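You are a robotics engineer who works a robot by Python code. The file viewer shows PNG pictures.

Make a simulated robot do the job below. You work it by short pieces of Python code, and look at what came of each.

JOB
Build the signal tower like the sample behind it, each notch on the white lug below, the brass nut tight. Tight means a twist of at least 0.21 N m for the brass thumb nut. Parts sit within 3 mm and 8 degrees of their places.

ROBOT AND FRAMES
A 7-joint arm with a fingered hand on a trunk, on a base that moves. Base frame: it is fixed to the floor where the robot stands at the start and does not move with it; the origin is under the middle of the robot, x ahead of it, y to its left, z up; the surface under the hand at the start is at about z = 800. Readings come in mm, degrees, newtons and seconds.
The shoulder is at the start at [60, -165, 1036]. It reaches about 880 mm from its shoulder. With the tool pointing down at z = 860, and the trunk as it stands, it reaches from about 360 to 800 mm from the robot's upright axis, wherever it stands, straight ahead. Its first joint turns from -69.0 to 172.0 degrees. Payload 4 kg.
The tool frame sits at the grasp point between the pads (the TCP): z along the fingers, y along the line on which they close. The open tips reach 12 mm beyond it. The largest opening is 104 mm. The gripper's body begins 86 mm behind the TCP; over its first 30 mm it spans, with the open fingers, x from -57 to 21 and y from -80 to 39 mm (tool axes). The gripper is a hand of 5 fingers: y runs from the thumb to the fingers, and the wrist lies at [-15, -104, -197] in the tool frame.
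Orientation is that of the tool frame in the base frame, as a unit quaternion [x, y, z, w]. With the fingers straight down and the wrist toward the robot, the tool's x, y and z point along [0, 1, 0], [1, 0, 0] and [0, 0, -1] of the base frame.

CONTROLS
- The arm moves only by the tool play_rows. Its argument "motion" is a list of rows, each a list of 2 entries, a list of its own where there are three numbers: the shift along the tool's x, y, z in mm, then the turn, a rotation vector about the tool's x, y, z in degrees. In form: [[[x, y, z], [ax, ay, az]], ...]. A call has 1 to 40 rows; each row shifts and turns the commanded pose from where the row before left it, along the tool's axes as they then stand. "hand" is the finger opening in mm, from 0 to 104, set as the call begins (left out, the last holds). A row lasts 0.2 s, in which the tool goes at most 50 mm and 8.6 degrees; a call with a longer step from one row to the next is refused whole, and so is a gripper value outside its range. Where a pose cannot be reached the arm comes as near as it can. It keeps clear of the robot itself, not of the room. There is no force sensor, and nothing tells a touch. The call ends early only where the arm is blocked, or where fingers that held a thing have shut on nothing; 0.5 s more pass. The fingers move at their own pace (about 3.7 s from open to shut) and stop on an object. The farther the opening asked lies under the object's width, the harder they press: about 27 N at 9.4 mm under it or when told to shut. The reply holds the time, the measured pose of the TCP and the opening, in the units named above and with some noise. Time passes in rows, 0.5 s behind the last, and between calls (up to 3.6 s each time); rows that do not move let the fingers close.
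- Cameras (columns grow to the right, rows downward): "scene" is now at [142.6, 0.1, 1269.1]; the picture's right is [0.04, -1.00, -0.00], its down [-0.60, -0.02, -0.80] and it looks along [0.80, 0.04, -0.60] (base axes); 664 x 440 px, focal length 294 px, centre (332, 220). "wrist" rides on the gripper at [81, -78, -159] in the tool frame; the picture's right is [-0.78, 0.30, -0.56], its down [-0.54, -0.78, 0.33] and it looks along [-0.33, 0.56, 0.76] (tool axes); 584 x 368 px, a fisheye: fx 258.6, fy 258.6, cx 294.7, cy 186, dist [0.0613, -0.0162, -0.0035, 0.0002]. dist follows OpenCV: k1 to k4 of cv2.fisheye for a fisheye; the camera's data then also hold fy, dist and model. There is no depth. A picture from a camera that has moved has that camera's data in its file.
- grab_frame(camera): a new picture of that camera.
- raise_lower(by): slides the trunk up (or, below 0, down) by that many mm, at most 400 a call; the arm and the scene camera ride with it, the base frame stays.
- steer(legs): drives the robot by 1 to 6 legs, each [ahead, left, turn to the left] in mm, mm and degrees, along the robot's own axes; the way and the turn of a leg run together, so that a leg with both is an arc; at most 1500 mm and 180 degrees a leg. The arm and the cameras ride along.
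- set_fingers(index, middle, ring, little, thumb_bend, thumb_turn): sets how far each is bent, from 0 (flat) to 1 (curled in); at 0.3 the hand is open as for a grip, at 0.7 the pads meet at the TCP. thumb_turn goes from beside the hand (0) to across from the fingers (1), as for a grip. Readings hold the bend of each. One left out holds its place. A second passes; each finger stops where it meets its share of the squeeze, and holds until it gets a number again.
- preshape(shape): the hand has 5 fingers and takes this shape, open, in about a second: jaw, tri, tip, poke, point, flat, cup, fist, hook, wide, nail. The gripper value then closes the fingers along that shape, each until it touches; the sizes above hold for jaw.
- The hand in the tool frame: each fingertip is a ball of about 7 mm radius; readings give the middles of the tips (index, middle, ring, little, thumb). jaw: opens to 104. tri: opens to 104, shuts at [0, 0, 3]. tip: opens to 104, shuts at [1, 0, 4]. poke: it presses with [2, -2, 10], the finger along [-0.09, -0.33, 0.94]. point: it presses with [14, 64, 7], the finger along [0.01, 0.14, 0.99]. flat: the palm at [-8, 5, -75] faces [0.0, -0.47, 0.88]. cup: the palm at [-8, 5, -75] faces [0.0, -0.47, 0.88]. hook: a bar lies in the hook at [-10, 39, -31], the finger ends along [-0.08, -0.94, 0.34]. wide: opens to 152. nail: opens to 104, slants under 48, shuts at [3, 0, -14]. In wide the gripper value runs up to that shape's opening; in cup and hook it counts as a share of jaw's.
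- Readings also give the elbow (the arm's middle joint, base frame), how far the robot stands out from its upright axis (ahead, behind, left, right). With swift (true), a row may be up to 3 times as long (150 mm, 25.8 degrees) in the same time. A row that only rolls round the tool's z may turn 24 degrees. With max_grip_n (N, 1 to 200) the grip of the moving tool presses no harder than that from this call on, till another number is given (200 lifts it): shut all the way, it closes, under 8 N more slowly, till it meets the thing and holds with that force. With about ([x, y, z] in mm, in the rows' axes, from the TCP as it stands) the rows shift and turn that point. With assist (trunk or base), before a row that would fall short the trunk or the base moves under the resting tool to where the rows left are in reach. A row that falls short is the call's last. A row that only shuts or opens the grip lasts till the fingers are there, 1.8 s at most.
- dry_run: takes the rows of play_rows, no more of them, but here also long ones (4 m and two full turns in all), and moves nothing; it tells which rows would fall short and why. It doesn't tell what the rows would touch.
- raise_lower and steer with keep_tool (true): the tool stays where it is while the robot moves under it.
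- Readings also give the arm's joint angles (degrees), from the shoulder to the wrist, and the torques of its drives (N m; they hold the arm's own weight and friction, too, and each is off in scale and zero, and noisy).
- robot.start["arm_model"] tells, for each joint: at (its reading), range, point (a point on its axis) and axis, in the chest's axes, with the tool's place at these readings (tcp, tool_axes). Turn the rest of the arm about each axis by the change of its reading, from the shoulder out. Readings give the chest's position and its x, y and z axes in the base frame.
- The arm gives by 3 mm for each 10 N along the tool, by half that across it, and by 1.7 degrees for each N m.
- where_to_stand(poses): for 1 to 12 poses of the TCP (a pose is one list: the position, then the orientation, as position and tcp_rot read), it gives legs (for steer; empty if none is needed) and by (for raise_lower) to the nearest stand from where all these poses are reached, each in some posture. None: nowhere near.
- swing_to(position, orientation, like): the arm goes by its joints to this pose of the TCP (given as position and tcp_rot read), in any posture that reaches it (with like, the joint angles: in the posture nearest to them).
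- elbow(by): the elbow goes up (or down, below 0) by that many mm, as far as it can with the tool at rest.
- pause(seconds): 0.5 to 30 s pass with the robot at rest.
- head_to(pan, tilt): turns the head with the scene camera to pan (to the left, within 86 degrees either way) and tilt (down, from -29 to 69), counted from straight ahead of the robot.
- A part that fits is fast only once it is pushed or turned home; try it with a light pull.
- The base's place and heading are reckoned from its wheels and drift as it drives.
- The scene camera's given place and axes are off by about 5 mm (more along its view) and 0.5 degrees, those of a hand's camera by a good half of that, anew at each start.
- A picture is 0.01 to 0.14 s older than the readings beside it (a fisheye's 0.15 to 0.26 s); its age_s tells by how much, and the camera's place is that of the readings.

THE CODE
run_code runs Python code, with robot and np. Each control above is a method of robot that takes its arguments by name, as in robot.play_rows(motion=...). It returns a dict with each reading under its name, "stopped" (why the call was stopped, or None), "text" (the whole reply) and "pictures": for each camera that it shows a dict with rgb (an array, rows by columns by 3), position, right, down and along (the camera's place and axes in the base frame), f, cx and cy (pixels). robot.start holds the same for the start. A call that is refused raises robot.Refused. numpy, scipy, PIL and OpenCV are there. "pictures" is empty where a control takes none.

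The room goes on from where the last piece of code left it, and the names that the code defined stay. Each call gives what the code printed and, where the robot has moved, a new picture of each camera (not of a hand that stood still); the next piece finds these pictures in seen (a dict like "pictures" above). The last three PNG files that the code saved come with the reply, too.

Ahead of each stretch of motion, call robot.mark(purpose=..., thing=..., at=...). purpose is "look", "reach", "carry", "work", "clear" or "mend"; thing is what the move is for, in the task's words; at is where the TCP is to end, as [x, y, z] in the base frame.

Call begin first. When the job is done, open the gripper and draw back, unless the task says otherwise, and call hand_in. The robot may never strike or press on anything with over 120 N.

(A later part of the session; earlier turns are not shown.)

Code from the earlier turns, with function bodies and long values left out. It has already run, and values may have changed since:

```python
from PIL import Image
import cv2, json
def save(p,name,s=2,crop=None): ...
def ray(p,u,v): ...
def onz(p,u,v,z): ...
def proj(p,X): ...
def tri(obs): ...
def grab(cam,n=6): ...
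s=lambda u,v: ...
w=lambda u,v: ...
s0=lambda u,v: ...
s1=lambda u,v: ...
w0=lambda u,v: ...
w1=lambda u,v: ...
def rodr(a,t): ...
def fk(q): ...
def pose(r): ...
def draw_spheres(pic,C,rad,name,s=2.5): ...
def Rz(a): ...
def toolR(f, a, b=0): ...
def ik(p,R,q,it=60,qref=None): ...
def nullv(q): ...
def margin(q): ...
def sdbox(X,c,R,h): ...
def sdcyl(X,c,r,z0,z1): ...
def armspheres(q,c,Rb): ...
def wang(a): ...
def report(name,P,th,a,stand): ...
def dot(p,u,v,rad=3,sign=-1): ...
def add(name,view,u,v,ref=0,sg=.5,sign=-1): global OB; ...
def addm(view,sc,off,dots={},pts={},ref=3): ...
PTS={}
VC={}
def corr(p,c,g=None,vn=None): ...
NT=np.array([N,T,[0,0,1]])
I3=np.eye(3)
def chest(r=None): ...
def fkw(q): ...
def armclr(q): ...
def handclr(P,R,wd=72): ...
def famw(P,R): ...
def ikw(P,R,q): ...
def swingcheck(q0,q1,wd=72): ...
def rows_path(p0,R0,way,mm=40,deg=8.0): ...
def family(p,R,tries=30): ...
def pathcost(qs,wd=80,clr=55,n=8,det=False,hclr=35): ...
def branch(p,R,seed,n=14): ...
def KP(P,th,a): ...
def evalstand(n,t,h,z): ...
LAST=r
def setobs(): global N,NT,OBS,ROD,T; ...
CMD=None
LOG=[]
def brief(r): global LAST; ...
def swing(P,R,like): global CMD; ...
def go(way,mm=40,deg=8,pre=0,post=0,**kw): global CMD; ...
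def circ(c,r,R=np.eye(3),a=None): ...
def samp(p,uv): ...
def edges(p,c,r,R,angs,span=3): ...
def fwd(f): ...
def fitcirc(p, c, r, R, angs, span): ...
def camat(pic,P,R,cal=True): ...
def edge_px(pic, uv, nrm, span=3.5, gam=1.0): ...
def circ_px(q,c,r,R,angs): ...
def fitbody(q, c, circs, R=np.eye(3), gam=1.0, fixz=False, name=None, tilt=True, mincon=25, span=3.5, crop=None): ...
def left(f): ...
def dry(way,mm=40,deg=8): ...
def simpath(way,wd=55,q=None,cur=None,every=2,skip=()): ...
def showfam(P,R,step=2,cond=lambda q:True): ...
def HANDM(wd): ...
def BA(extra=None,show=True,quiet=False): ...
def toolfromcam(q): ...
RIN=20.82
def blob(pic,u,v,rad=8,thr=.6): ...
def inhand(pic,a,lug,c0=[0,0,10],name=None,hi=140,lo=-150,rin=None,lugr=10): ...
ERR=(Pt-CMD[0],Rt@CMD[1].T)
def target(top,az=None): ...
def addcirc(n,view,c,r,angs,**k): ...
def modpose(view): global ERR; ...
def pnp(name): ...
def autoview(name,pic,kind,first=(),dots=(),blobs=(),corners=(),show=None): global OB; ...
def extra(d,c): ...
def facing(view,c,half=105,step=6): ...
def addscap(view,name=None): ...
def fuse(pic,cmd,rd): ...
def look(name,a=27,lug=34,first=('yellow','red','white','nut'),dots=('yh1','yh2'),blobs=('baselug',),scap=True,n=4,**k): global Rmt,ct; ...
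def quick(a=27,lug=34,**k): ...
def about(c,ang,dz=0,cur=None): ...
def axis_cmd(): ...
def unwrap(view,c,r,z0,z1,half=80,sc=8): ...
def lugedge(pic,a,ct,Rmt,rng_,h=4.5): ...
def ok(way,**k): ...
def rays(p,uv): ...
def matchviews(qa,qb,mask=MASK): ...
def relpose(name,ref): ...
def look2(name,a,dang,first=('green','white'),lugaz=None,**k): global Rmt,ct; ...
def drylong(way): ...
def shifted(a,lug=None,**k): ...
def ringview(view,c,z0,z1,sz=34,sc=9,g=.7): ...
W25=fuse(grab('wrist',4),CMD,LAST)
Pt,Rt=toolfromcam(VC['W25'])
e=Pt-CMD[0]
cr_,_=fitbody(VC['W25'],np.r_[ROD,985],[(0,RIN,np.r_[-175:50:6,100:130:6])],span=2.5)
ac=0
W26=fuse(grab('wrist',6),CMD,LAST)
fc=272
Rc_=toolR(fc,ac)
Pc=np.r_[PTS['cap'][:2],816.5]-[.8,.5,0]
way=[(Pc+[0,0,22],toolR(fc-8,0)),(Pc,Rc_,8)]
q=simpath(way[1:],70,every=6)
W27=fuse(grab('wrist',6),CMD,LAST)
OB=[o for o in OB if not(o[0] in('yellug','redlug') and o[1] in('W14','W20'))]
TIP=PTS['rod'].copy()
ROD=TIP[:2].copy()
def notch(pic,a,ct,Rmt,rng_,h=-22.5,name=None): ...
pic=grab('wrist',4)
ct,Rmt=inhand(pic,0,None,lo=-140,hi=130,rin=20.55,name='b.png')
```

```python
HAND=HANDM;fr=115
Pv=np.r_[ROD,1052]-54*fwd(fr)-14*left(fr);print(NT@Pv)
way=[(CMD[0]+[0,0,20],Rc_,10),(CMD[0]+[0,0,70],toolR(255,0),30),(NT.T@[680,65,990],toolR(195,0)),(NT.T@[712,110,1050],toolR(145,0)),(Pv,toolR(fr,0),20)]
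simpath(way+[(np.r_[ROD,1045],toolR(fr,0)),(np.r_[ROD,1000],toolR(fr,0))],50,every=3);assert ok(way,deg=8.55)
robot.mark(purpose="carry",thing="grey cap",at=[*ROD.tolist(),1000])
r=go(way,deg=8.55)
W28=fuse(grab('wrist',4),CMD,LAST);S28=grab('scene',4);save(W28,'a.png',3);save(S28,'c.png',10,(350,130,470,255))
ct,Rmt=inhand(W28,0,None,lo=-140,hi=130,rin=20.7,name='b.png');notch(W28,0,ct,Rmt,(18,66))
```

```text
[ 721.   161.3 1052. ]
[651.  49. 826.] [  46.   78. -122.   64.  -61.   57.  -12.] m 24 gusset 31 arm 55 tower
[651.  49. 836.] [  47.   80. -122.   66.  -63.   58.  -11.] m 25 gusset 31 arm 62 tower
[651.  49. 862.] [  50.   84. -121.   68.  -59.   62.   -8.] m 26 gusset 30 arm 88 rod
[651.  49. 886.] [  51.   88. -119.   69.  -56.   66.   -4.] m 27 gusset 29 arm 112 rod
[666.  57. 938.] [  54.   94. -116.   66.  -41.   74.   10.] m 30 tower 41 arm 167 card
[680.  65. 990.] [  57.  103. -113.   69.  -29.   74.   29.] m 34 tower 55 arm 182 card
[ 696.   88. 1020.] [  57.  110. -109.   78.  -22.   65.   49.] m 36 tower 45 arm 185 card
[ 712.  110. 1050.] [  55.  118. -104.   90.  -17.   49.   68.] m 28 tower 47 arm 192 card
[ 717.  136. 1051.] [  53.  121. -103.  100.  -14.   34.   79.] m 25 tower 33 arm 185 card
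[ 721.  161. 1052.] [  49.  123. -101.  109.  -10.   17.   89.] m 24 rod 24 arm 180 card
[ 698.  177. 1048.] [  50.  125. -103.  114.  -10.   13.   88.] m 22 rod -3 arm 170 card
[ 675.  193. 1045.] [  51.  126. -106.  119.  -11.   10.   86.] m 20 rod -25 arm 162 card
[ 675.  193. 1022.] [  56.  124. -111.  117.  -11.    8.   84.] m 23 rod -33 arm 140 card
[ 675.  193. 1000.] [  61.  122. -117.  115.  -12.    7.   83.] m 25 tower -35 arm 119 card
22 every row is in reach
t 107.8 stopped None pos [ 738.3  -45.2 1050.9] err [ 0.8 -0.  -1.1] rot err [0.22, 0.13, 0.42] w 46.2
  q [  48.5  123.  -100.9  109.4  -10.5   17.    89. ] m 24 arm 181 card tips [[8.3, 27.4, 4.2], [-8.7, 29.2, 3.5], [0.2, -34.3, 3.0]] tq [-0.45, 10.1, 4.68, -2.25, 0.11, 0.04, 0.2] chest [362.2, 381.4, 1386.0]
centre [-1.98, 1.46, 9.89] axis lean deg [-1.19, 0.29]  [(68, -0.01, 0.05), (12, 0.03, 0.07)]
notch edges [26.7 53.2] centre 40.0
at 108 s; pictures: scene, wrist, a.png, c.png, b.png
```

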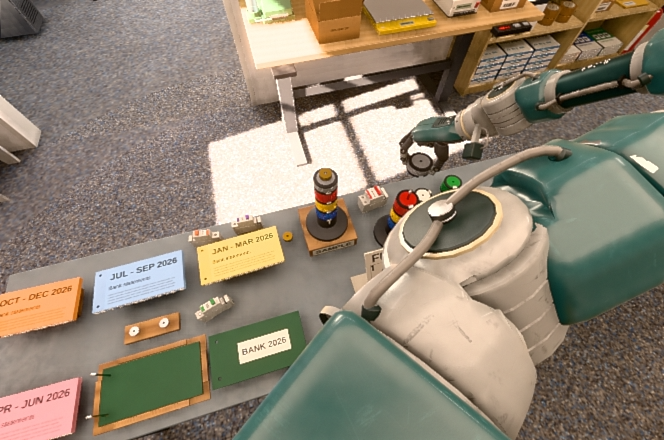

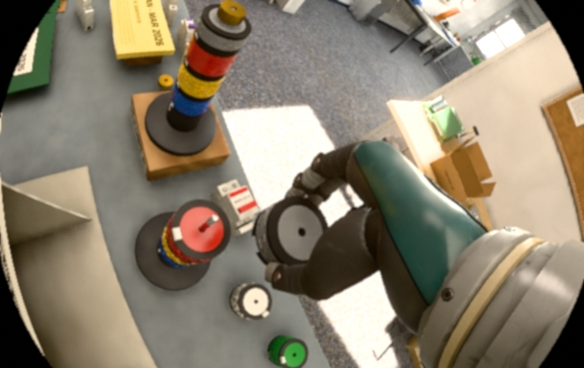

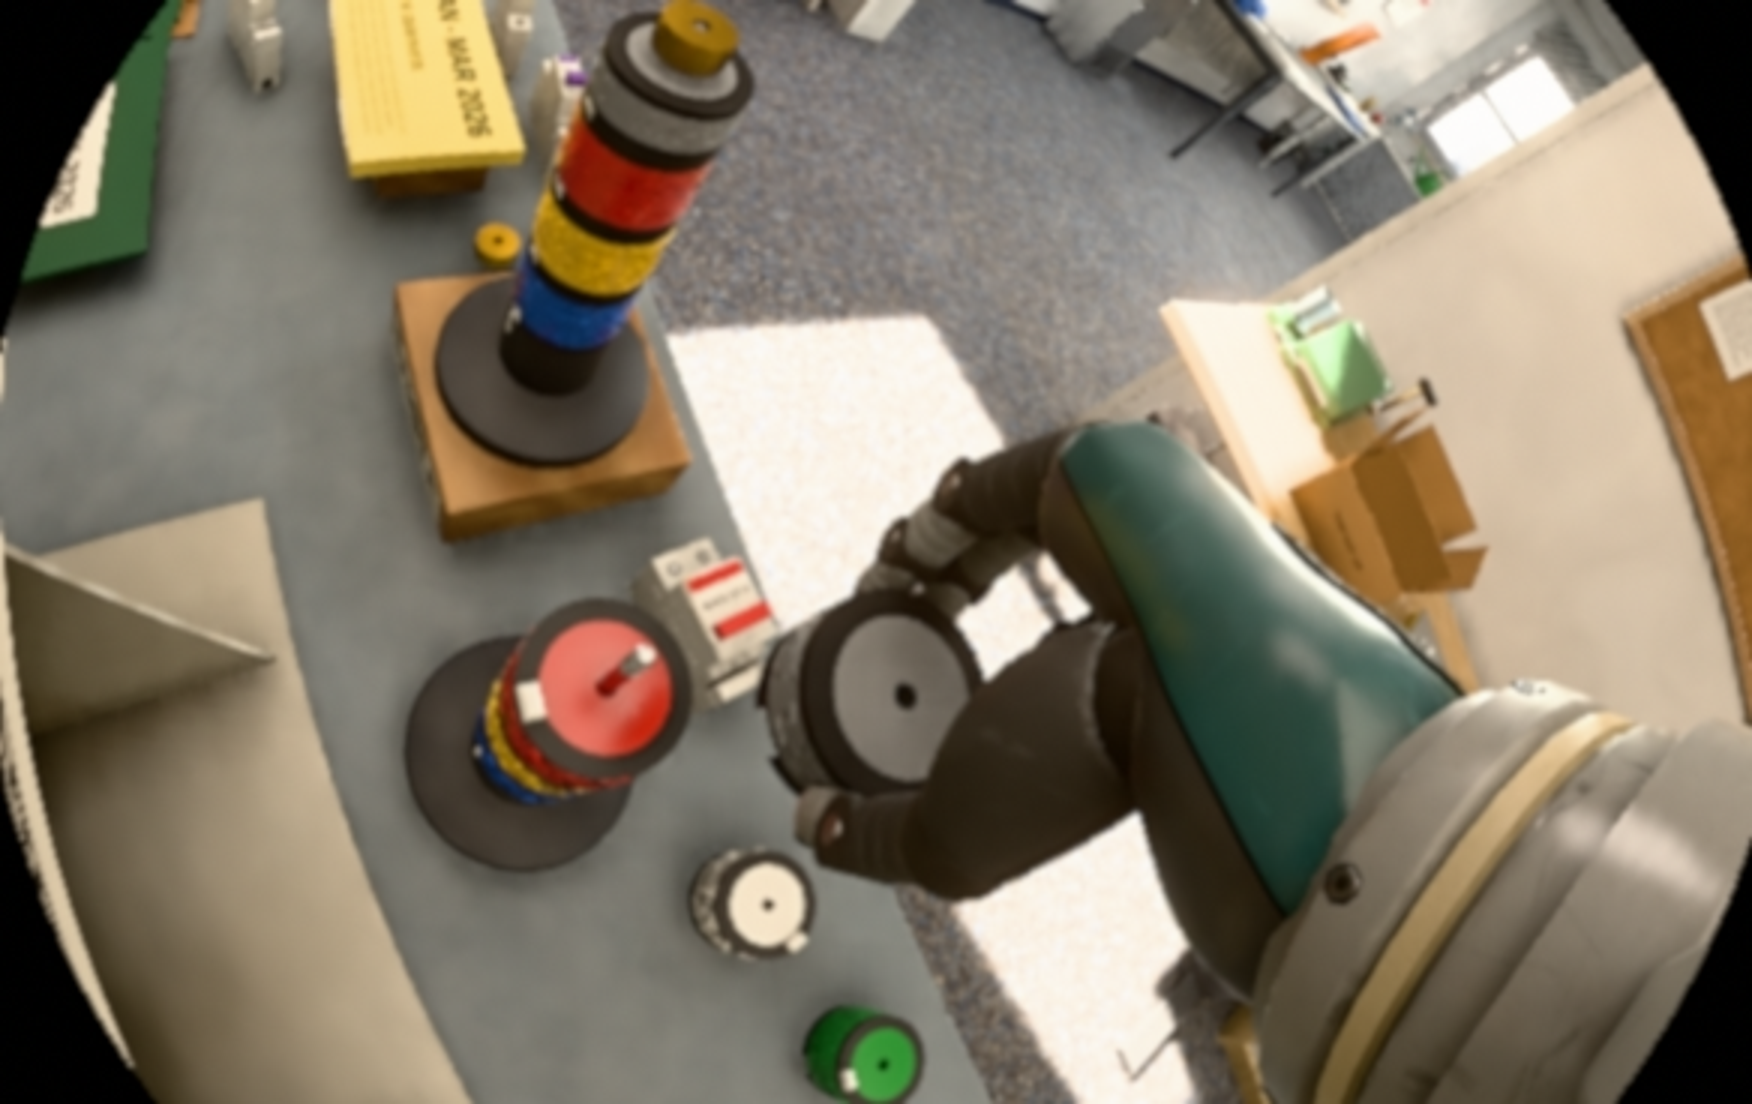

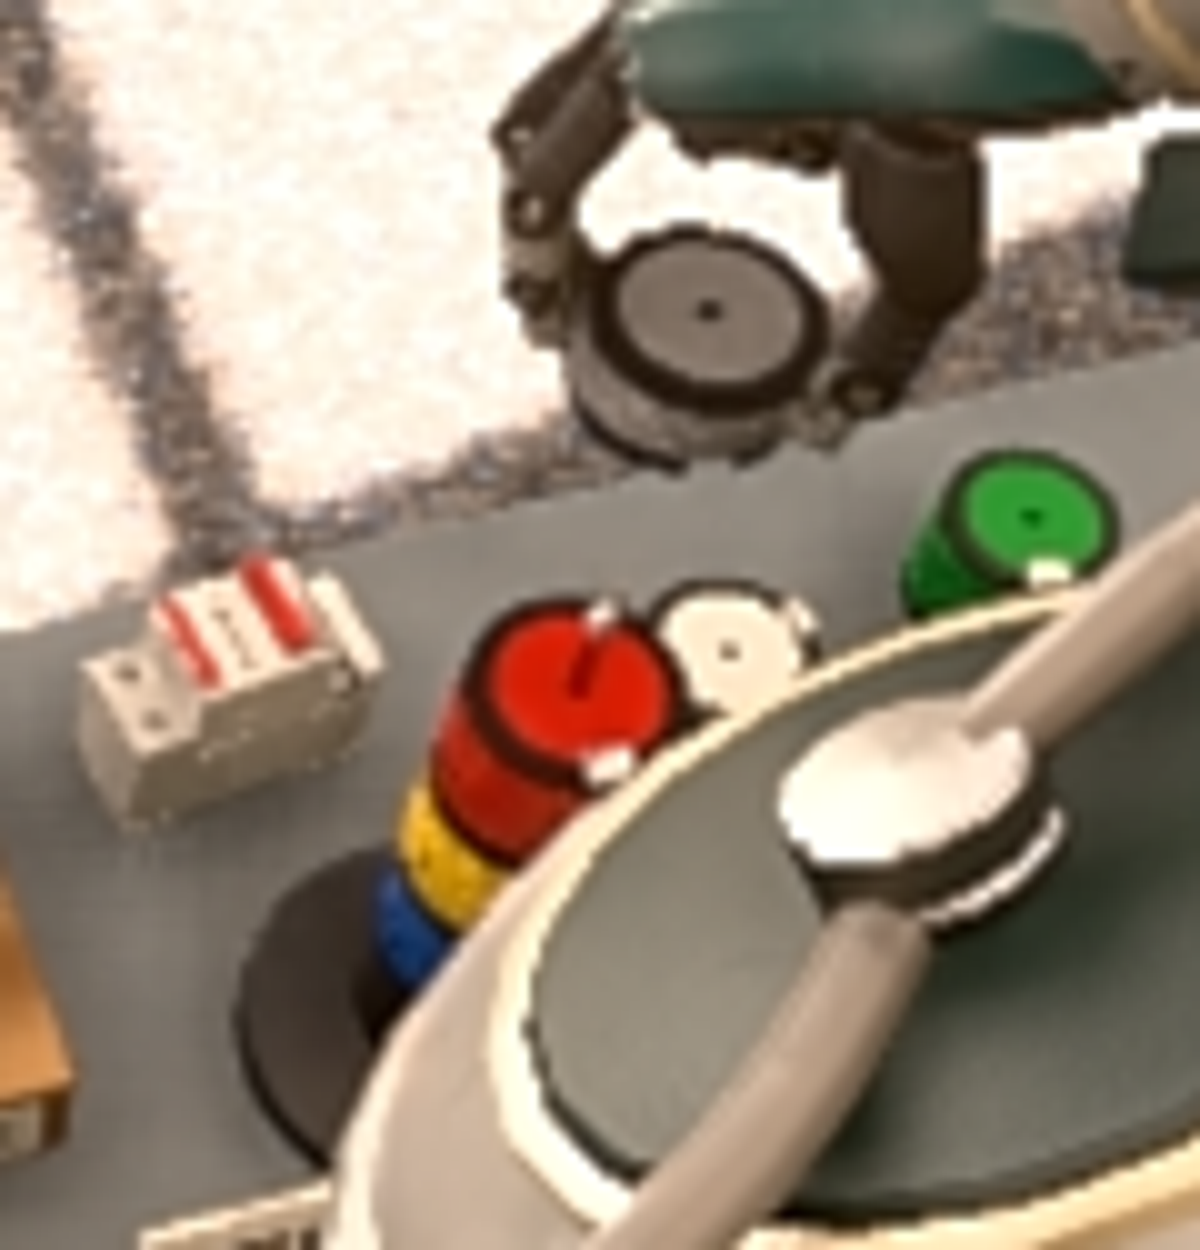

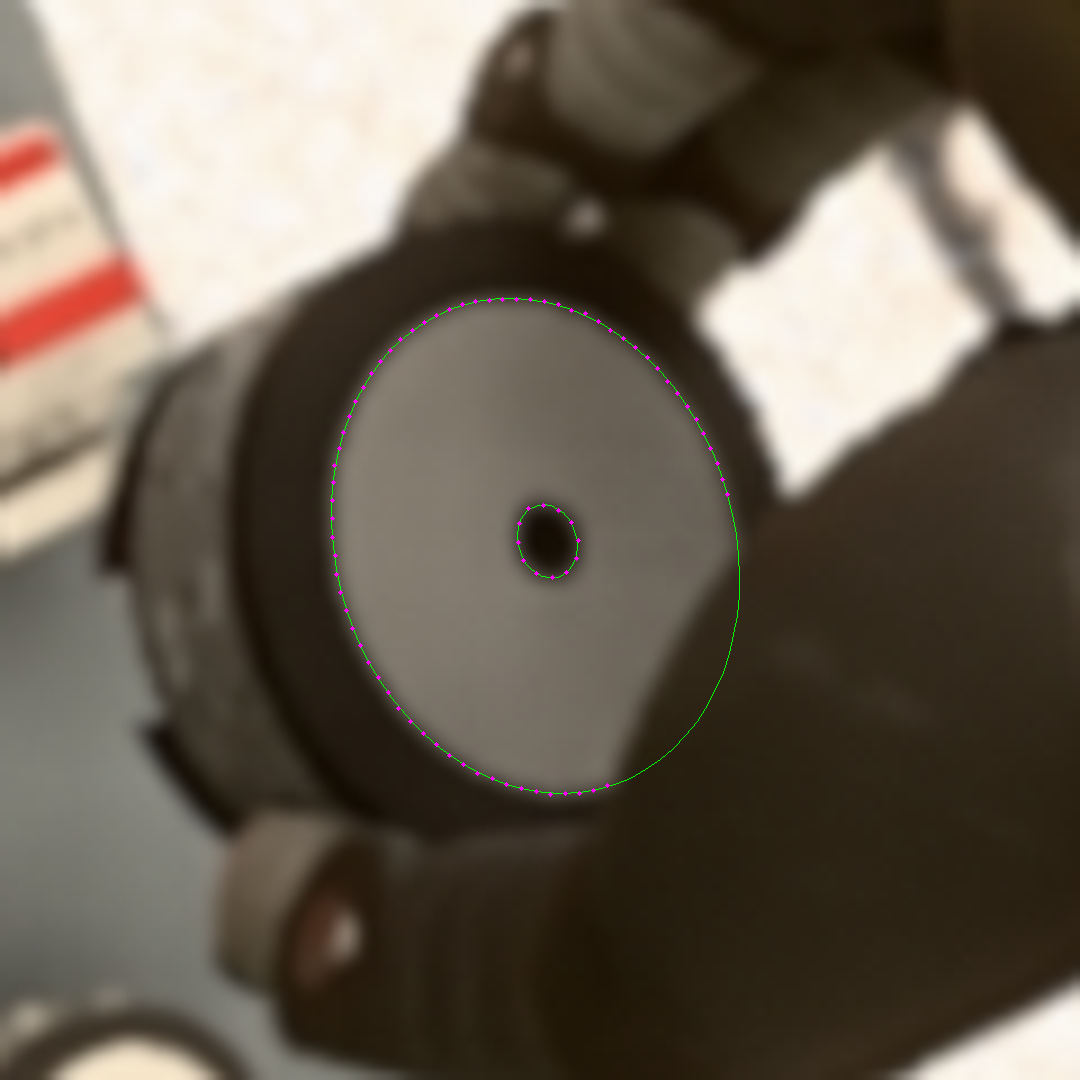

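```python
autoview('W28',W28,'w',['white','green','nut'],[],[],['foot']);addscap('W28');addcirc('disc','W28',PTS['disc'],60,np.r_[100:270:6]);add('rod','W28',*blob(W28,646/3,654/3,3,.8),0,.25);print(pnp('W28'))
addcirc('rtop','W28',np.r_[ROD,985.5],RIN,np.r_[-175:130:6],span=3);addcirc('rtop','W25',np.r_[ROD,985.5],RIN,np.r_[-175:50:6,100:130:6],span=2.5)
autoview('S28',S28,'s',['white','green','nut'],['yh1','yh2','wn','wn2','bh','bh2']);addscap('S28');addcirc('rtop','S28',np.r_[ROD,985.5],RIN,np.r_[-175:-80:6,-40:130:6],span=1.6)
add('m28','W28',*proj(camat(W28,np.zeros(3),I3),ct),0,.15);add('m28','S28',350+70.9,130+31.0,3)
def extra(d,c):
    return np.r_[np.array([d[k][2]-d['blue'][2] for k in('yellow','red','white','green')])/.2,(d['disc']-d['rod0'])[:2]/.3,(d['disc'][2]-806)/4,(d['rtop']-d['rod'])[:2]/.5]
BA(extra,show=['rod','rtop','m28','nut'],quiet=True);TIP=PTS['rod'].copy();ROD=TIP[:2].copy()
HM=25
for rin in(20.6,20.8): ct,Rmt=inhand(W28,0,None,lo=-140,hi=130,rin=rin);print(modpose('W28')[0])
for h in(2,4): d=onz(VC['W28'],*blob(W28,530/3,701/3,9,.7),PTS['rtop'][2]+h)-PTS['rtop'];print('red lug',np.degrees(np.arctan2(d[1],d[0])),np.hypot(*d[:2]))
```

```text
W28 {'white': [-0.0, 0.1], 'green': [-0.0, -0.1], 'nut': [-0.0, 0.0], 'foot': [-0.2, -0.2]}
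centre [815.52, 161.16, 1055.43] axis lean deg [0.0, 0.0] scale -0.14 [(36, 0.0, 0.07)]
centre [702.07, -2.18, 804.05] axis lean deg [0.0, 0.0] scale 1.65 [(29, 0.01, 0.14)]
{'white': [0.1, 0.0], 'green': [0.1, -0.1], 'nut': [0.1, -0.0], 'foot': [-0.0, -0.4], 'scap': [-0.0, 0.0], 'disc': [-0.1, 0.0], 'rod': [0.0, 0.1]}
centre [701.03, -2.52, 985.5] axis lean deg [0.0, 0.0] scale -1.06 [(51, -0.0, 0.05)]
centre [702.07, -0.65, 985.5] axis lean deg [0.0, 0.0] scale 0.89 [(43, 0.01, 0.05)]
S28 {'white': [-0.1, 0.0], 'green': [0.1, -0.1], 'nut': [-0.1, -0.1], 'yh1': [0.2, -0.1], 'yh2': [-0.0, 0.0], 'wn': [-0.0, 0.0], 'wn2': [-0.1, 0.1], 'bh': [0.1, -0.0], 'bh2': [0.0, 0.0]}
centre [814.65, 160.75, 1055.43] axis lean deg [0.0, 0.0] scale -0.22 [(36, -0.0, 0.08)]
centre [702.28, -5.03, 985.5] axis lean deg [0.0, 0.0] scale 17.25 [(45, 0.02, 0.31)]
cost 159 658 {'s': [0.01, 3.83, 2.88, -0.5, 0.44, 0.31], 'w': [-0.5, 0.39, -5.2, -0.03, -0.26, -0.12]} sd w [0.5, 0.68, 1.14, 0.06, 0.07, 0.08]
W27 3 rms 0.25 [-0.46, -0.71, 1.26, -0.02, 0.08, -0.45] []
W28 9 rms 0.11 [-0.66, -0.33, -0.34, 0.06, 0.21, 0.1] []
S28 12 rms 0.11 [-0.07, 0.32, -0.05, -0.0, 0.04, -0.05] []
m28 [ 737.6  -48.3 1058.3] [1.  0.5 1.8] nt 722 158
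nut [852.  272.6 814.9] [0.5 0.5 1.4] nt 743 498
rod [ 702.    -2.1 1025.6] [0.3 0.3 1.4] nt 675 193
rtop [700.7  -2.6 987.6] [0.4 0.3 1.4] nt 674 192
centre [-1.57, 1.85, 10.58] axis lean deg [-1.2, 0.28]  [(68, -0.01, 0.05), (12, 0.01, 0.07)]
true-cmd [-1.  -0.  -1.3] [0.2 0.3 0.3] | top-tip [33.52, -45.3, 35.66] lean [0.54, -1.37] bottom-tip [33.29, -44.71, 10.67] lug 115.3
[ 735.5  -47.5 1061.3]
centre [-2.38, 1.08, 9.11] axis lean deg [-1.2, 0.28]  [(68, -0.01, 0.05), (12, 0.05, 0.07)]
true-cmd [-1.  -0.  -1.3] [0.2 0.3 0.3] | top-tip [34.56, -45.71, 34.18] lean [0.54, -1.37] bottom-tip [34.33, -45.11, 9.19] lug 115.3
[ 736.6  -47.9 1059.8]
red lug 156.7996698403535 23.146829936472418
red lug 157.4821005960352 23.52660950809493
at 108 s; pictures: none, as the robot has not moved
```

```python
OB=[o for o in OB if o[:2]!=('rtop','S28')];add('rod','S28',350+61.2,130+59.6,0,.6)
BA(extra,show=['rod','rtop','m28','nut'],quiet=True);TIP=PTS['rod'].copy();ROD=TIP[:2].copy()
print(VC['S28']['position'],[o for o in OB if o[0]=='m28'],proj(VC['S28'],PTS['m28']))
ct,Rmt=inhand(W28,0,None,lo=-140,hi=130,rin=20.8);cw=modpose('W28')[0];print(cw,proj(VC['S28'],cw))
cr_,_=fitbody(VC['W28'],PTS['rtop'],[(0,RIN,np.r_[-175:130:6])],span=3,tilt=False)
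for h in(2,4): d=onz(VC['W28'],*blob(W28,530/3,701/3,9,.8),cr_[2]+h)-cr_;print('red lug',np.degrees(np.arctan2(d[1],d[0])),np.hypot(*d[:2]))
an=np.arange(130,180,.25);I=np.mean([samp(W28,proj(VC['W28'],circ(cr_+[0,0,4],r_,I3,an))).min(1) for r_ in(23.5,24.5,25.5)],0);m=I>(I.max()+I.min())/2;print(an[m][[0,-1]])
```

```text
cost 156 658 {'s': [0.22, 3.36, 2.85, -0.53, 0.43, 0.3], 'w': [-0.51, 0.36, -5.24, -0.03, -0.25, -0.12]} sd w [0.5, 0.68, 1.14, 0.06, 0.07, 0.08]
W27 3 rms 0.25 [-0.51, -0.71, 1.2, -0.02, 0.08, -0.45] []
W28 9 rms 0.10 [-0.66, -0.14, -0.24, 0.04, 0.22, 0.08] []
S28 12 rms 0.17 [-0.03, 0.09, 0.3, -0.01, 0.05, -0.03] []
m28 [ 737.1  -48.  1059.1] [1.  0.6 1.9] nt 721 159
nut [851.9 272.6 815. ] [0.5 0.5 1.4] nt 743 498
rod [ 702.    -2.1 1025.6] [0.3 0.3 1.4] nt 675 193
rtop [700.9  -2.4 986.8] [0.4 0.3 1.4] nt 674 192
[ 465.8  361.9 1582.6] [('m28', 'W28', np.float64(301.8598116479267), np.float64(232.13938013016164), 0.15), ('m28', 'S28', np.float64(420.9606629545445), np.float64(161.1135156309049), 0.25)] [421.  161.2]
centre [-2.36, 1.09, 9.15] axis lean deg [-1.19, 0.28]  [(68, -0.01, 0.05), (12, 0.05, 0.07)]
true-cmd [-1.   0.1 -1.2] [0.2 0.3 0.3] | top-tip [34.5, -45.66, 34.35] lean [0.55, -1.35] bottom-tip [34.27, -45.07, 9.36] lug 115.3
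[ 736.5  -47.7 1059.9] [421.2 161.2]
centre [702.01, -2.37, 983.12] axis lean deg [0.0, 0.0]  [(51, -0.0, 0.05)]
red lug 156.53153186884674 23.320500547389642
red lug 157.21262942710325 23.70063476301395
[144.8 170.2]
at 108 s; pictures: none, as the robot has not moved
```

```python
KC=dict(lo=-140,hi=130,rin=20.82)
ct,Rmt=inhand(W28,0,None,**KC);Rmt=Rmt@Rz(notch(W28,0,ct,Rmt,(18,66)));modpose('W28');LUG=156.8
ERR=(np.array([-.3,.4,0]),ERR[1])
Ph,Rh=target(TIP+[0,0,30.5]);print(Ph)
r=go([(Ph+[0,0,5],Rh,20),(Ph,Rh,3)],post=1)
W29=fuse(grab('wrist',4),CMD,LAST);S29=grab('scene',4);save(W29,'a.png',3);save(S29,'c.png',10,(350,130,470,255))
autoview('W29',W29,'w',['nut','green'],[],[],['foot']);addscap('W29');addcirc('disc','W29',PTS['disc'],60,np.r_[90:250:6]);pnp('W29');relpose('W29','W28')
ct,Rmt=inhand(W29,0,None,**KC);Rmt=Rmt@Rz(40);cw,_=modpose('W29')
autoview('S29',S29,'s',['nut'],['yh1','yh2','wn','wn2','bh','bh2']);addscap('S29');pnp('S29');uv=proj(VC['S29'],cw);print(uv,dot(S29,*uv,3))
```

```text
centre [-2.44, 1.02, 9.0] axis lean deg [-1.19, 0.28]  [(68, -0.01, 0.05), (12, 0.05, 0.07)]
notch edges [26.8 53.2] centre 40.0
true-cmd [-1.   0.1 -1.2] [0.2 0.3 0.3] | top-tip [34.61, -45.7, 34.2] lean [0.54, -1.35] bottom-tip [34.37, -45.11, 9.21] lug 155.3
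[ 702.2   -0.  1047. ]
t 109.0 stopped None pos [ 702.4    0.5 1045.7] err [ 0.2  0.5 -1.3] rot err [-0.0, -0.08, 0.32] w 46.2
  q [  50.8  126.8 -105.9  120.7  -11.4    8.6   84.4] m 20 arm 164 card tips [[8.3, 27.4, 4.2], [-8.7, 29.2, 3.5], [0.2, -34.3, 3.0]] tq [-1.33, 9.19, 4.46, -0.76, -0.01, -0.01, 0.2] chest [361.9, 381.3, 1386.0]
W29 {'nut': [-0.0, -0.0], 'green': [0.1, 0.0], 'foot': [-0.1, -0.4]}
centre [814.52, 160.53, 1055.59] axis lean deg [0.0, 0.0] scale -0.50 [(36, 0.0, 0.04)]
centre [701.17, -2.16, 804.04] axis lean deg [0.0, 0.0] scale 0.76 [(27, 0.0, 0.12)]
matches 65 med 0.03 lm [-1.5  0.9 -1.1  1.5 -0.5 -0.2  0.2 -0.2  2.3 -0.7] x [0.05, 0.47, 0.54, 0.01, -0.05, 0.06] sd [0.17, 0.2, 0.17, 0.02, 0.02, 0.03]
centre [-2.36, 1.09, 9.14] axis lean deg [-1.32, 0.18]  [(68, -0.0, 0.05), (12, 0.02, 0.07)]
true-cmd [ 0.4  0.7 -0.3] [ 0.  -0.1  0.2] | top-tip [0.53, 0.37, 30.38] lean [-0.23, 0.08] bottom-tip [0.63, 0.34, 5.38] lug 156.7
S29 {'nut': [0.0, -0.0], 'yh1': [0.1, -0.1], 'yh2': [0.0, 0.0], 'wn': [-0.0, -0.0], 'wn2': [-0.1, 0.0], 'bh': [0.0, 0.0], 'bh2': [0.0, 0.0]}
centre [814.75, 160.7, 1055.59] axis lean deg [0.0, 0.0] scale 0.65 [(36, -0.01, 0.08)]
[414.6 180.9] (np.float64(414.7899608674237), np.float64(181.39379454776997))
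at 109 s; pictures: scene, wrist, a.png, c.png
```

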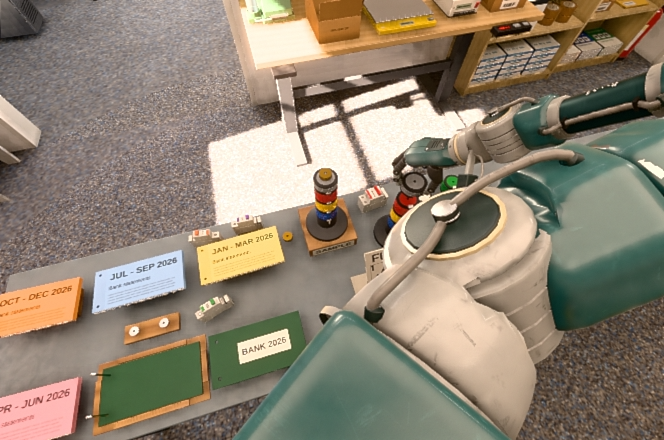

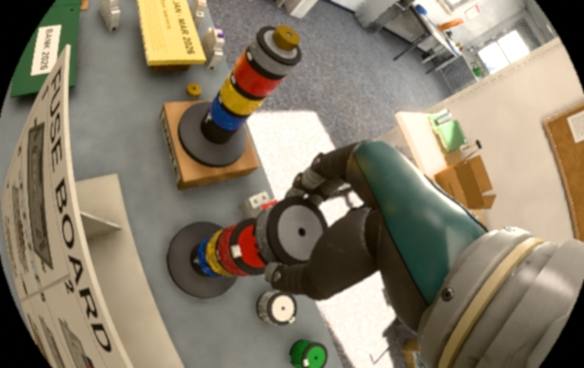

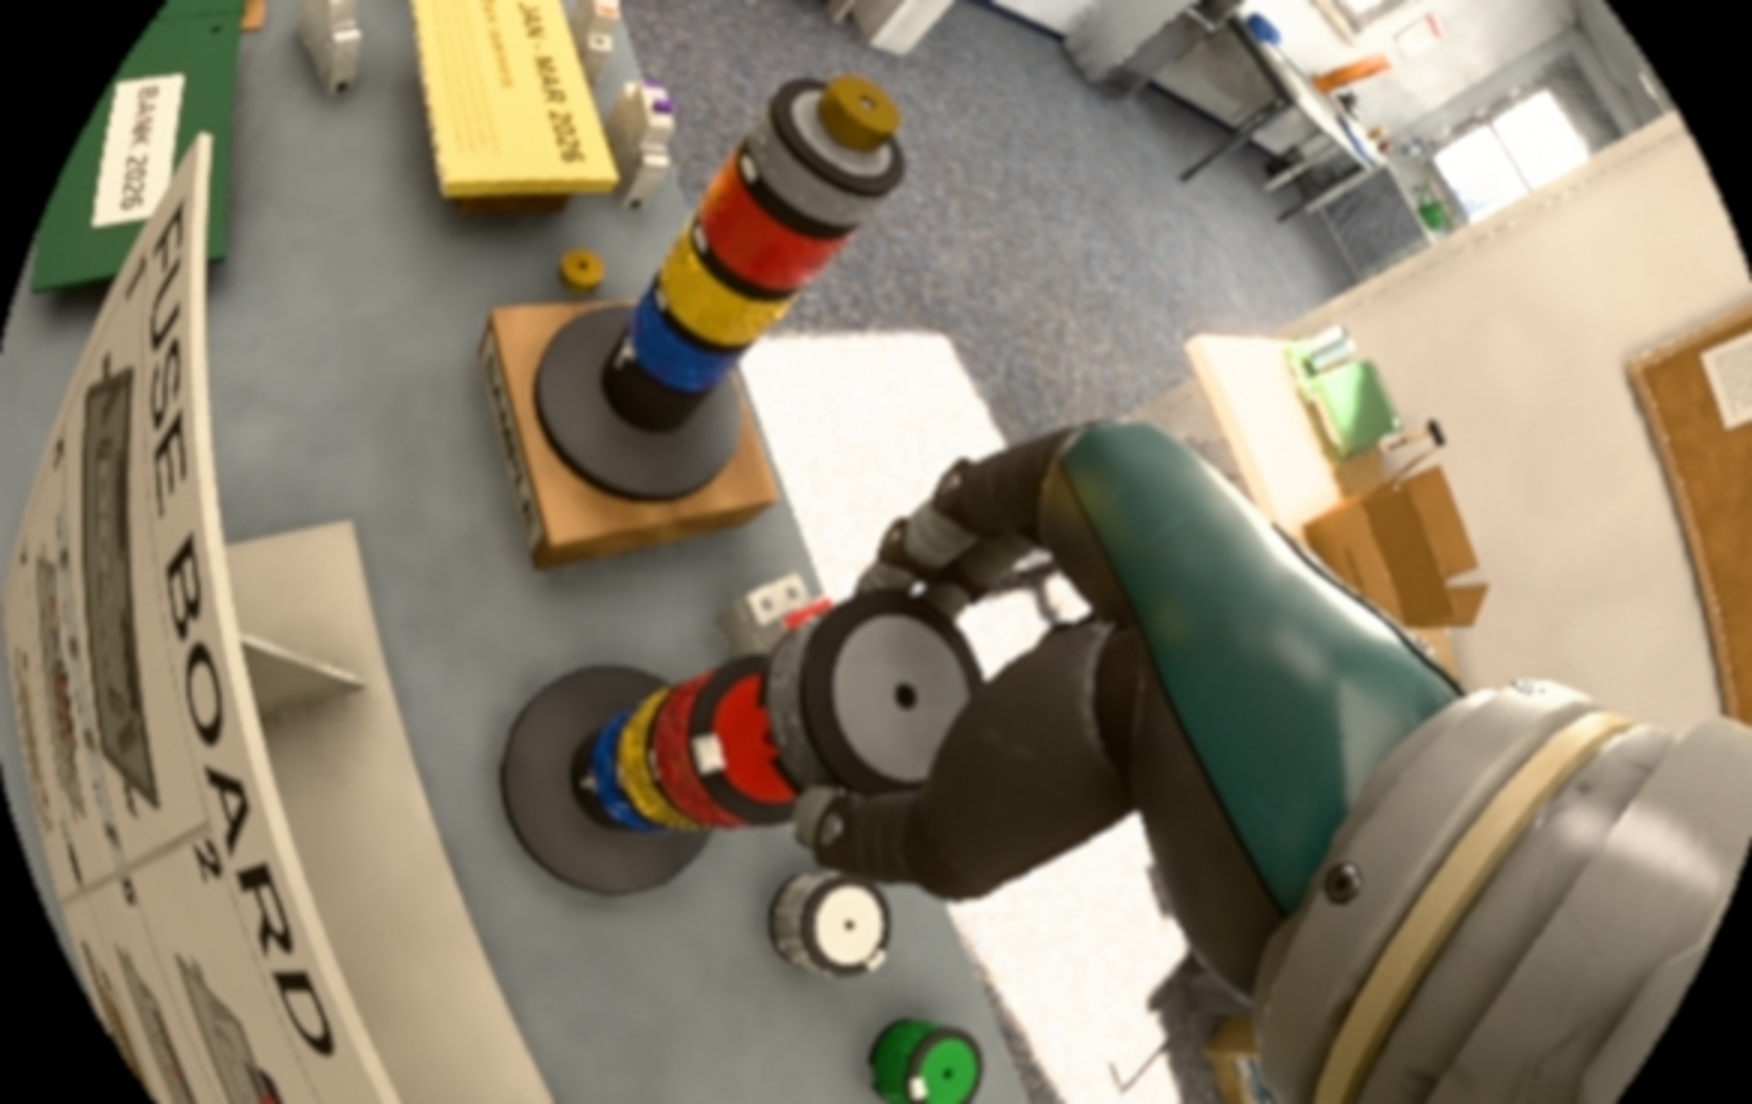

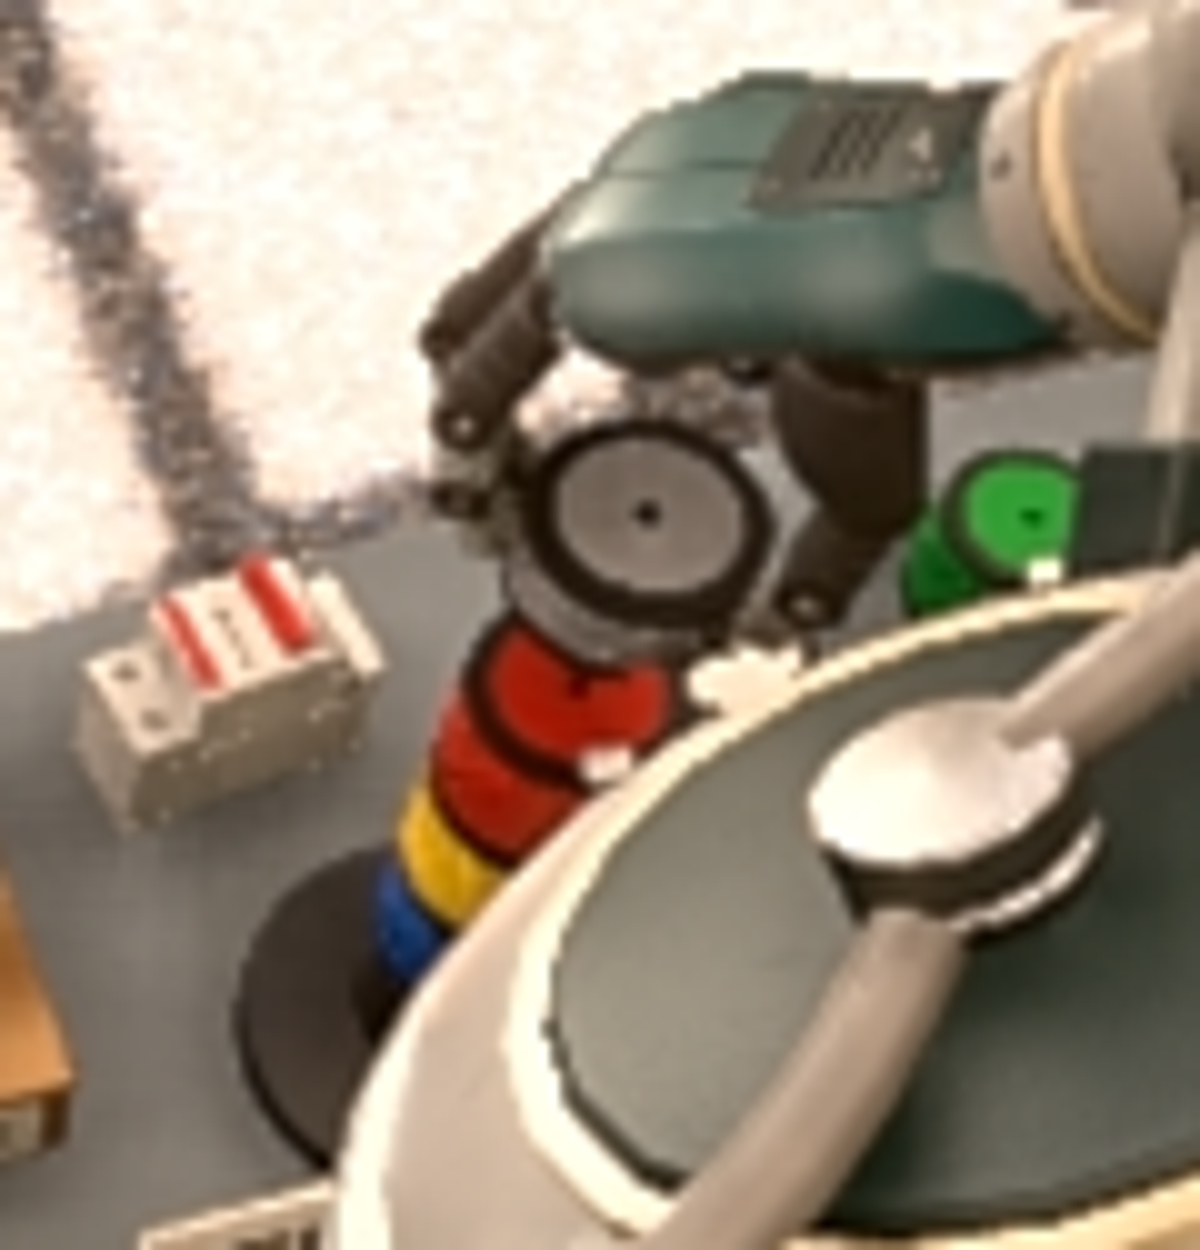

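```python
ct0=ct.copy();Rm0=Rmt.copy();P=CMD[0]-[.3,.3,0];Rh=CMD[1]
r=go([(P-[0,0,13],Rh,2.6)]);tq0=LOG[-2][1]['joint torques']
if not shifted(0,None,**KC) and abs(r['joint torques'][5]-tq0[5])<.4:
    r=go([(P-[0,0,19],Rh,3),(P-[0,0,38],Rh,7)])
pic=look2('W30',0,np.r_[90:250:6],first=('white','nut','green'),**KC);addscap('W30');pnp('W30');Rmt=Rmt@Rz(40);print(modpose('W30')[0])
```

```text
t 110.6 stopped None pos [ 701.2    0.5 1033.3] err [-0.7  0.8 -0.7] rot err [0.06, 0.02, 0.32] w 46.2
  q [  53.1  125.4 -108.6  119.7  -11.4    7.8   83.2] m 21 arm 153 card tips [[8.3, 27.4, 4.2], [-8.7, 29.2, 3.5], [0.2, -34.3, 3.0]] tq [-0.54, 9.32, 3.87, -0.58, -0.05, 0.09, 0.19] chest [361.9, 381.5, 1386.0]
centre [-2.37, 1.08, 9.12] axis lean deg [-1.28, 0.2]  [(68, -0.01, 0.04), (12, 0.02, 0.06)]
shift 0.02 tilt 0.04
t 112.0 stopped None pos [ 701.3    1.  1008.1] err [-0.6  1.3 -0.9] rot err [0.06, 0.02, 0.32] w 46.2
  q [  58.5  122.6 -114.7  117.4  -11.3    6.4   80.8] m 24 arm 128 card tips [[8.3, 27.4, 4.2], [-8.7, 29.2, 3.5], [0.2, -34.3, 3.0]] tq [-1.6, 7.84, 3.58, -0.02, -0.04, 0.14, 0.21] chest [362.1, 381.5, 1386.0]
W30 {'white': [0.1, 0.1], 'nut': [-0.1, -0.1], 'green': [-0.1, -0.0]}
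centre [701.3, -2.24, 804.04] axis lean deg [0.0, 0.0] scale 1.08 [(27, 0.0, 0.1)]
centre [-2.5, 0.91, 8.91] axis lean deg [-1.46, 0.43]  [(68, -0.01, 0.04), (6, 0.16, 1.04)]
centre [813.81, 160.44, 1055.59] axis lean deg [0.0, 0.0] scale -0.95 [(36, 0.0, 0.07)]
true-cmd [0.4 0.9 0.7] [ 0.1 -0.1  0.3] | top-tip [0.51, 0.15, -6.92] lean [-0.39, -0.3] bottom-tip [0.68, 0.28, -31.92] lug 156.8
[ 702.5   -1.9 1018.6]
at 112 s; pictures: scene, wrist, a.png, b.png
```

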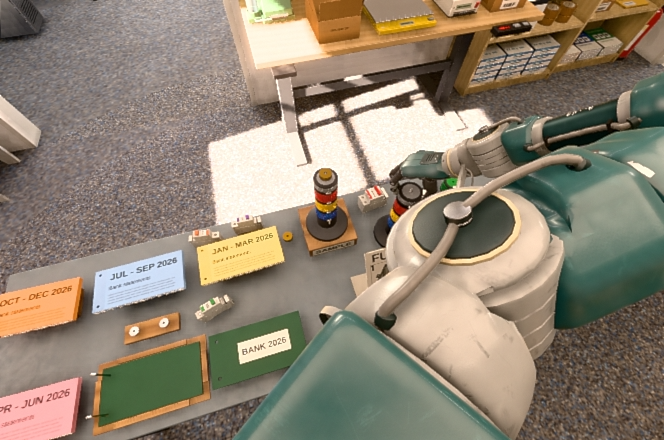

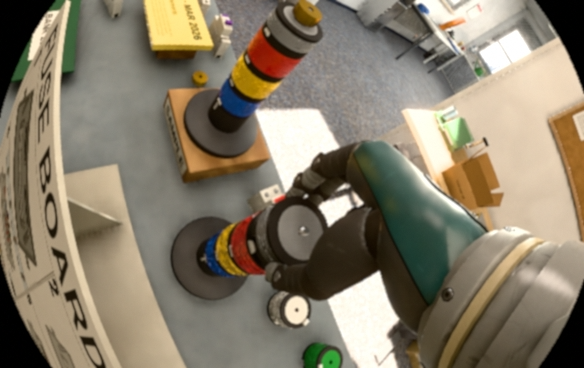

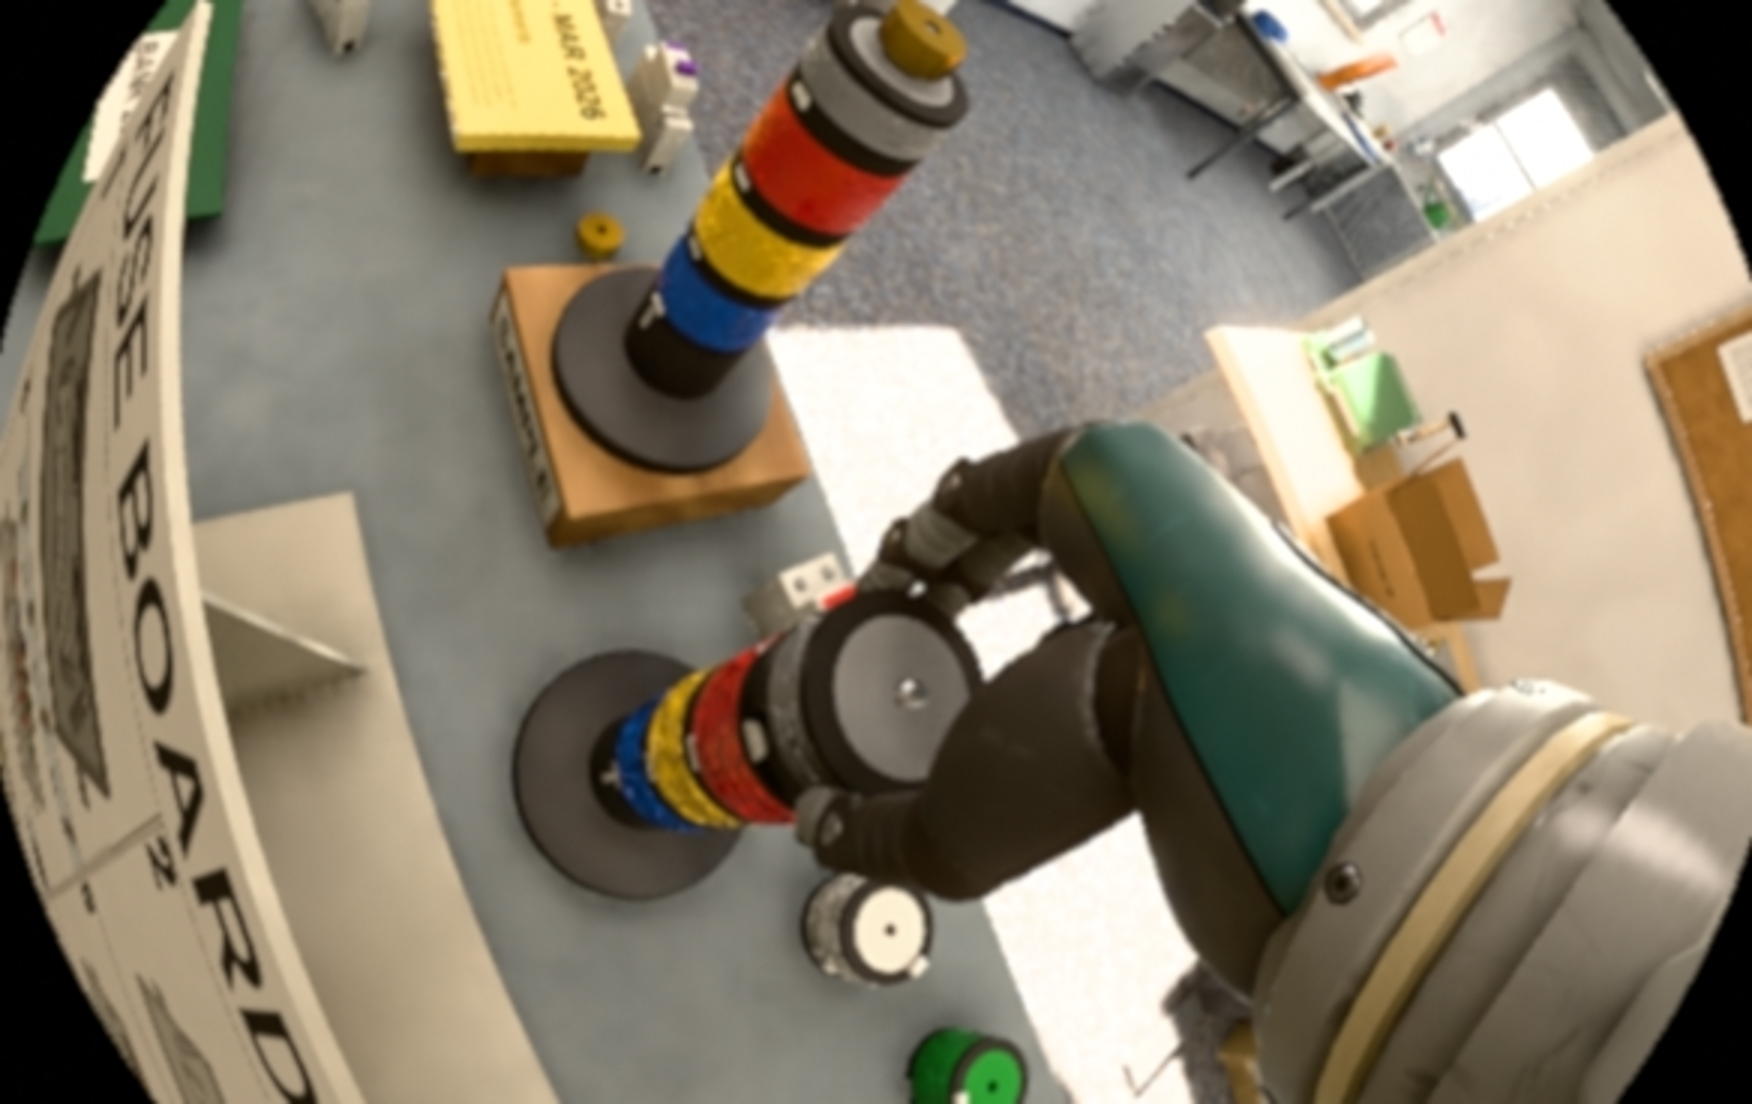

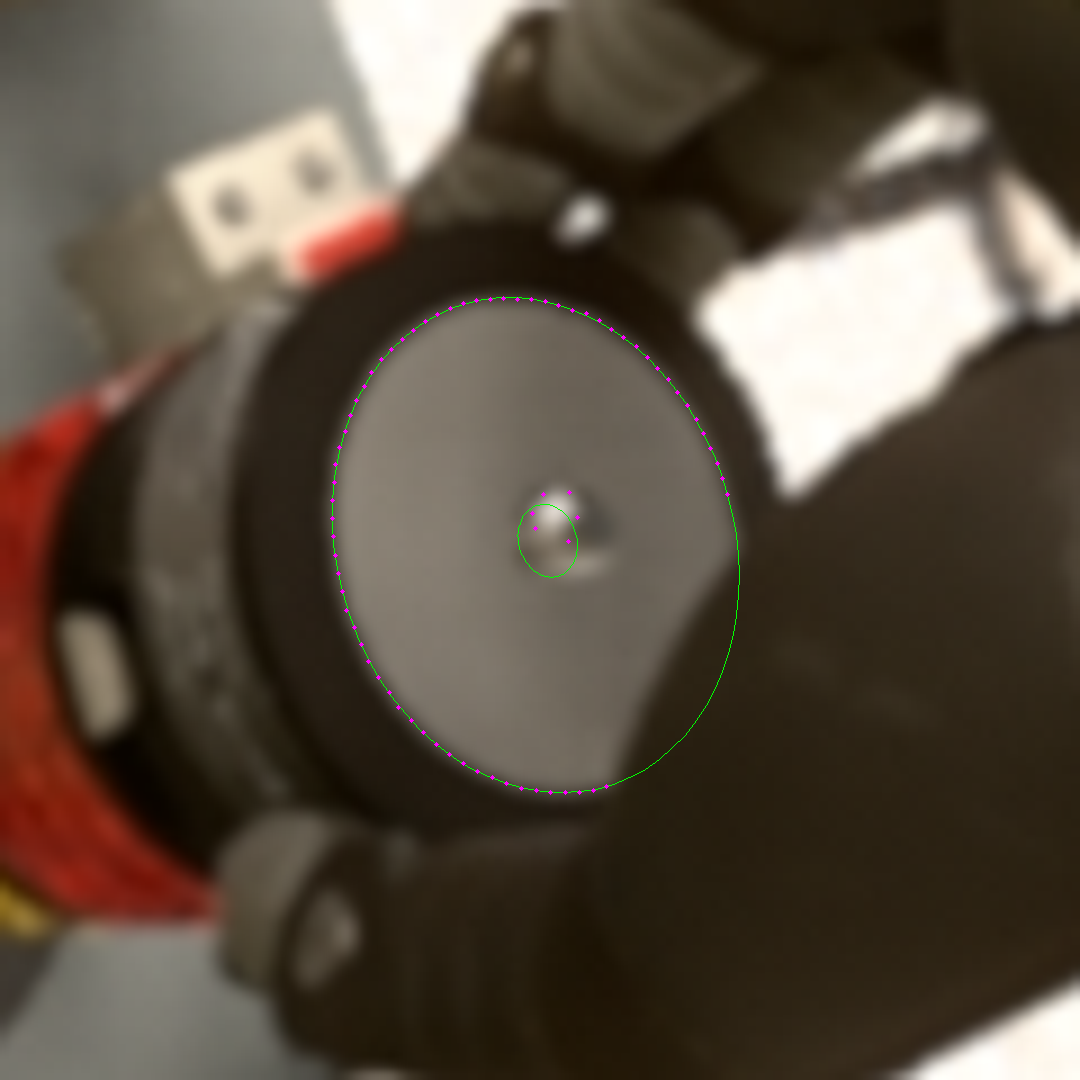

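```python
print(CMD[0], LAST['position'] if 'position' in LAST else LAST.keys())
import inspect
robot.mark(purpose='carry',thing='grey cap',at=list(map(float,CMD[0]-[0,0,9.5])))
r=go([(CMD[0]-np.array([0,0,9.5]),CMD[1])],mm=2.5)
pic=look2('W31',0,np.r_[90:250:6],first=('white','nut','green'),**KC); modpose('W31')
```

```text
[ 701.9   -0.3 1009. ] [701.3, 1.0, 1008.1]
t 113.1 stopped None pos [700.4   1.3 999.7] err [-1.5  1.6  0.2] rot err [-0.0, -0.08, 0.32] w 46.1
  q [  60.5  121.9 -116.8  116.6  -11.3    6.1   80. ] m 25 arm 120 card tips [[8.3, 27.4, 4.2], [-8.4, 29.4, 3.8], [0.2, -34.3, 3.1]] tq [-2.75, 6.14, 2.15, -0.47, -0.14, 0.29, 0.16] chest [360.1, 382.3, 1385.4]
out green
W31 {'white': [0.0, -0.0], 'nut': [-0.0, -0.1]}
centre [701.29, -2.06, 804.04] axis lean deg [0.0, 0.0] scale 1.25 [(27, 0.0, 0.06)]
centre [-2.79, 1.18, 9.28] axis lean deg [-1.76, 0.3]  [(68, 0.0, 0.06), (4, -1.2, 0.43)]
true-cmd [0.  1.2 0.5] [ 0.1 -0.1  0.3] | top-tip [-0.06, 0.12, -16.16] lean [-0.16, -0.47] bottom-tip [0.02, 0.32, -41.16] lug 116.8
at 113 s; pictures: scene, wrist, a.png, b.png
```

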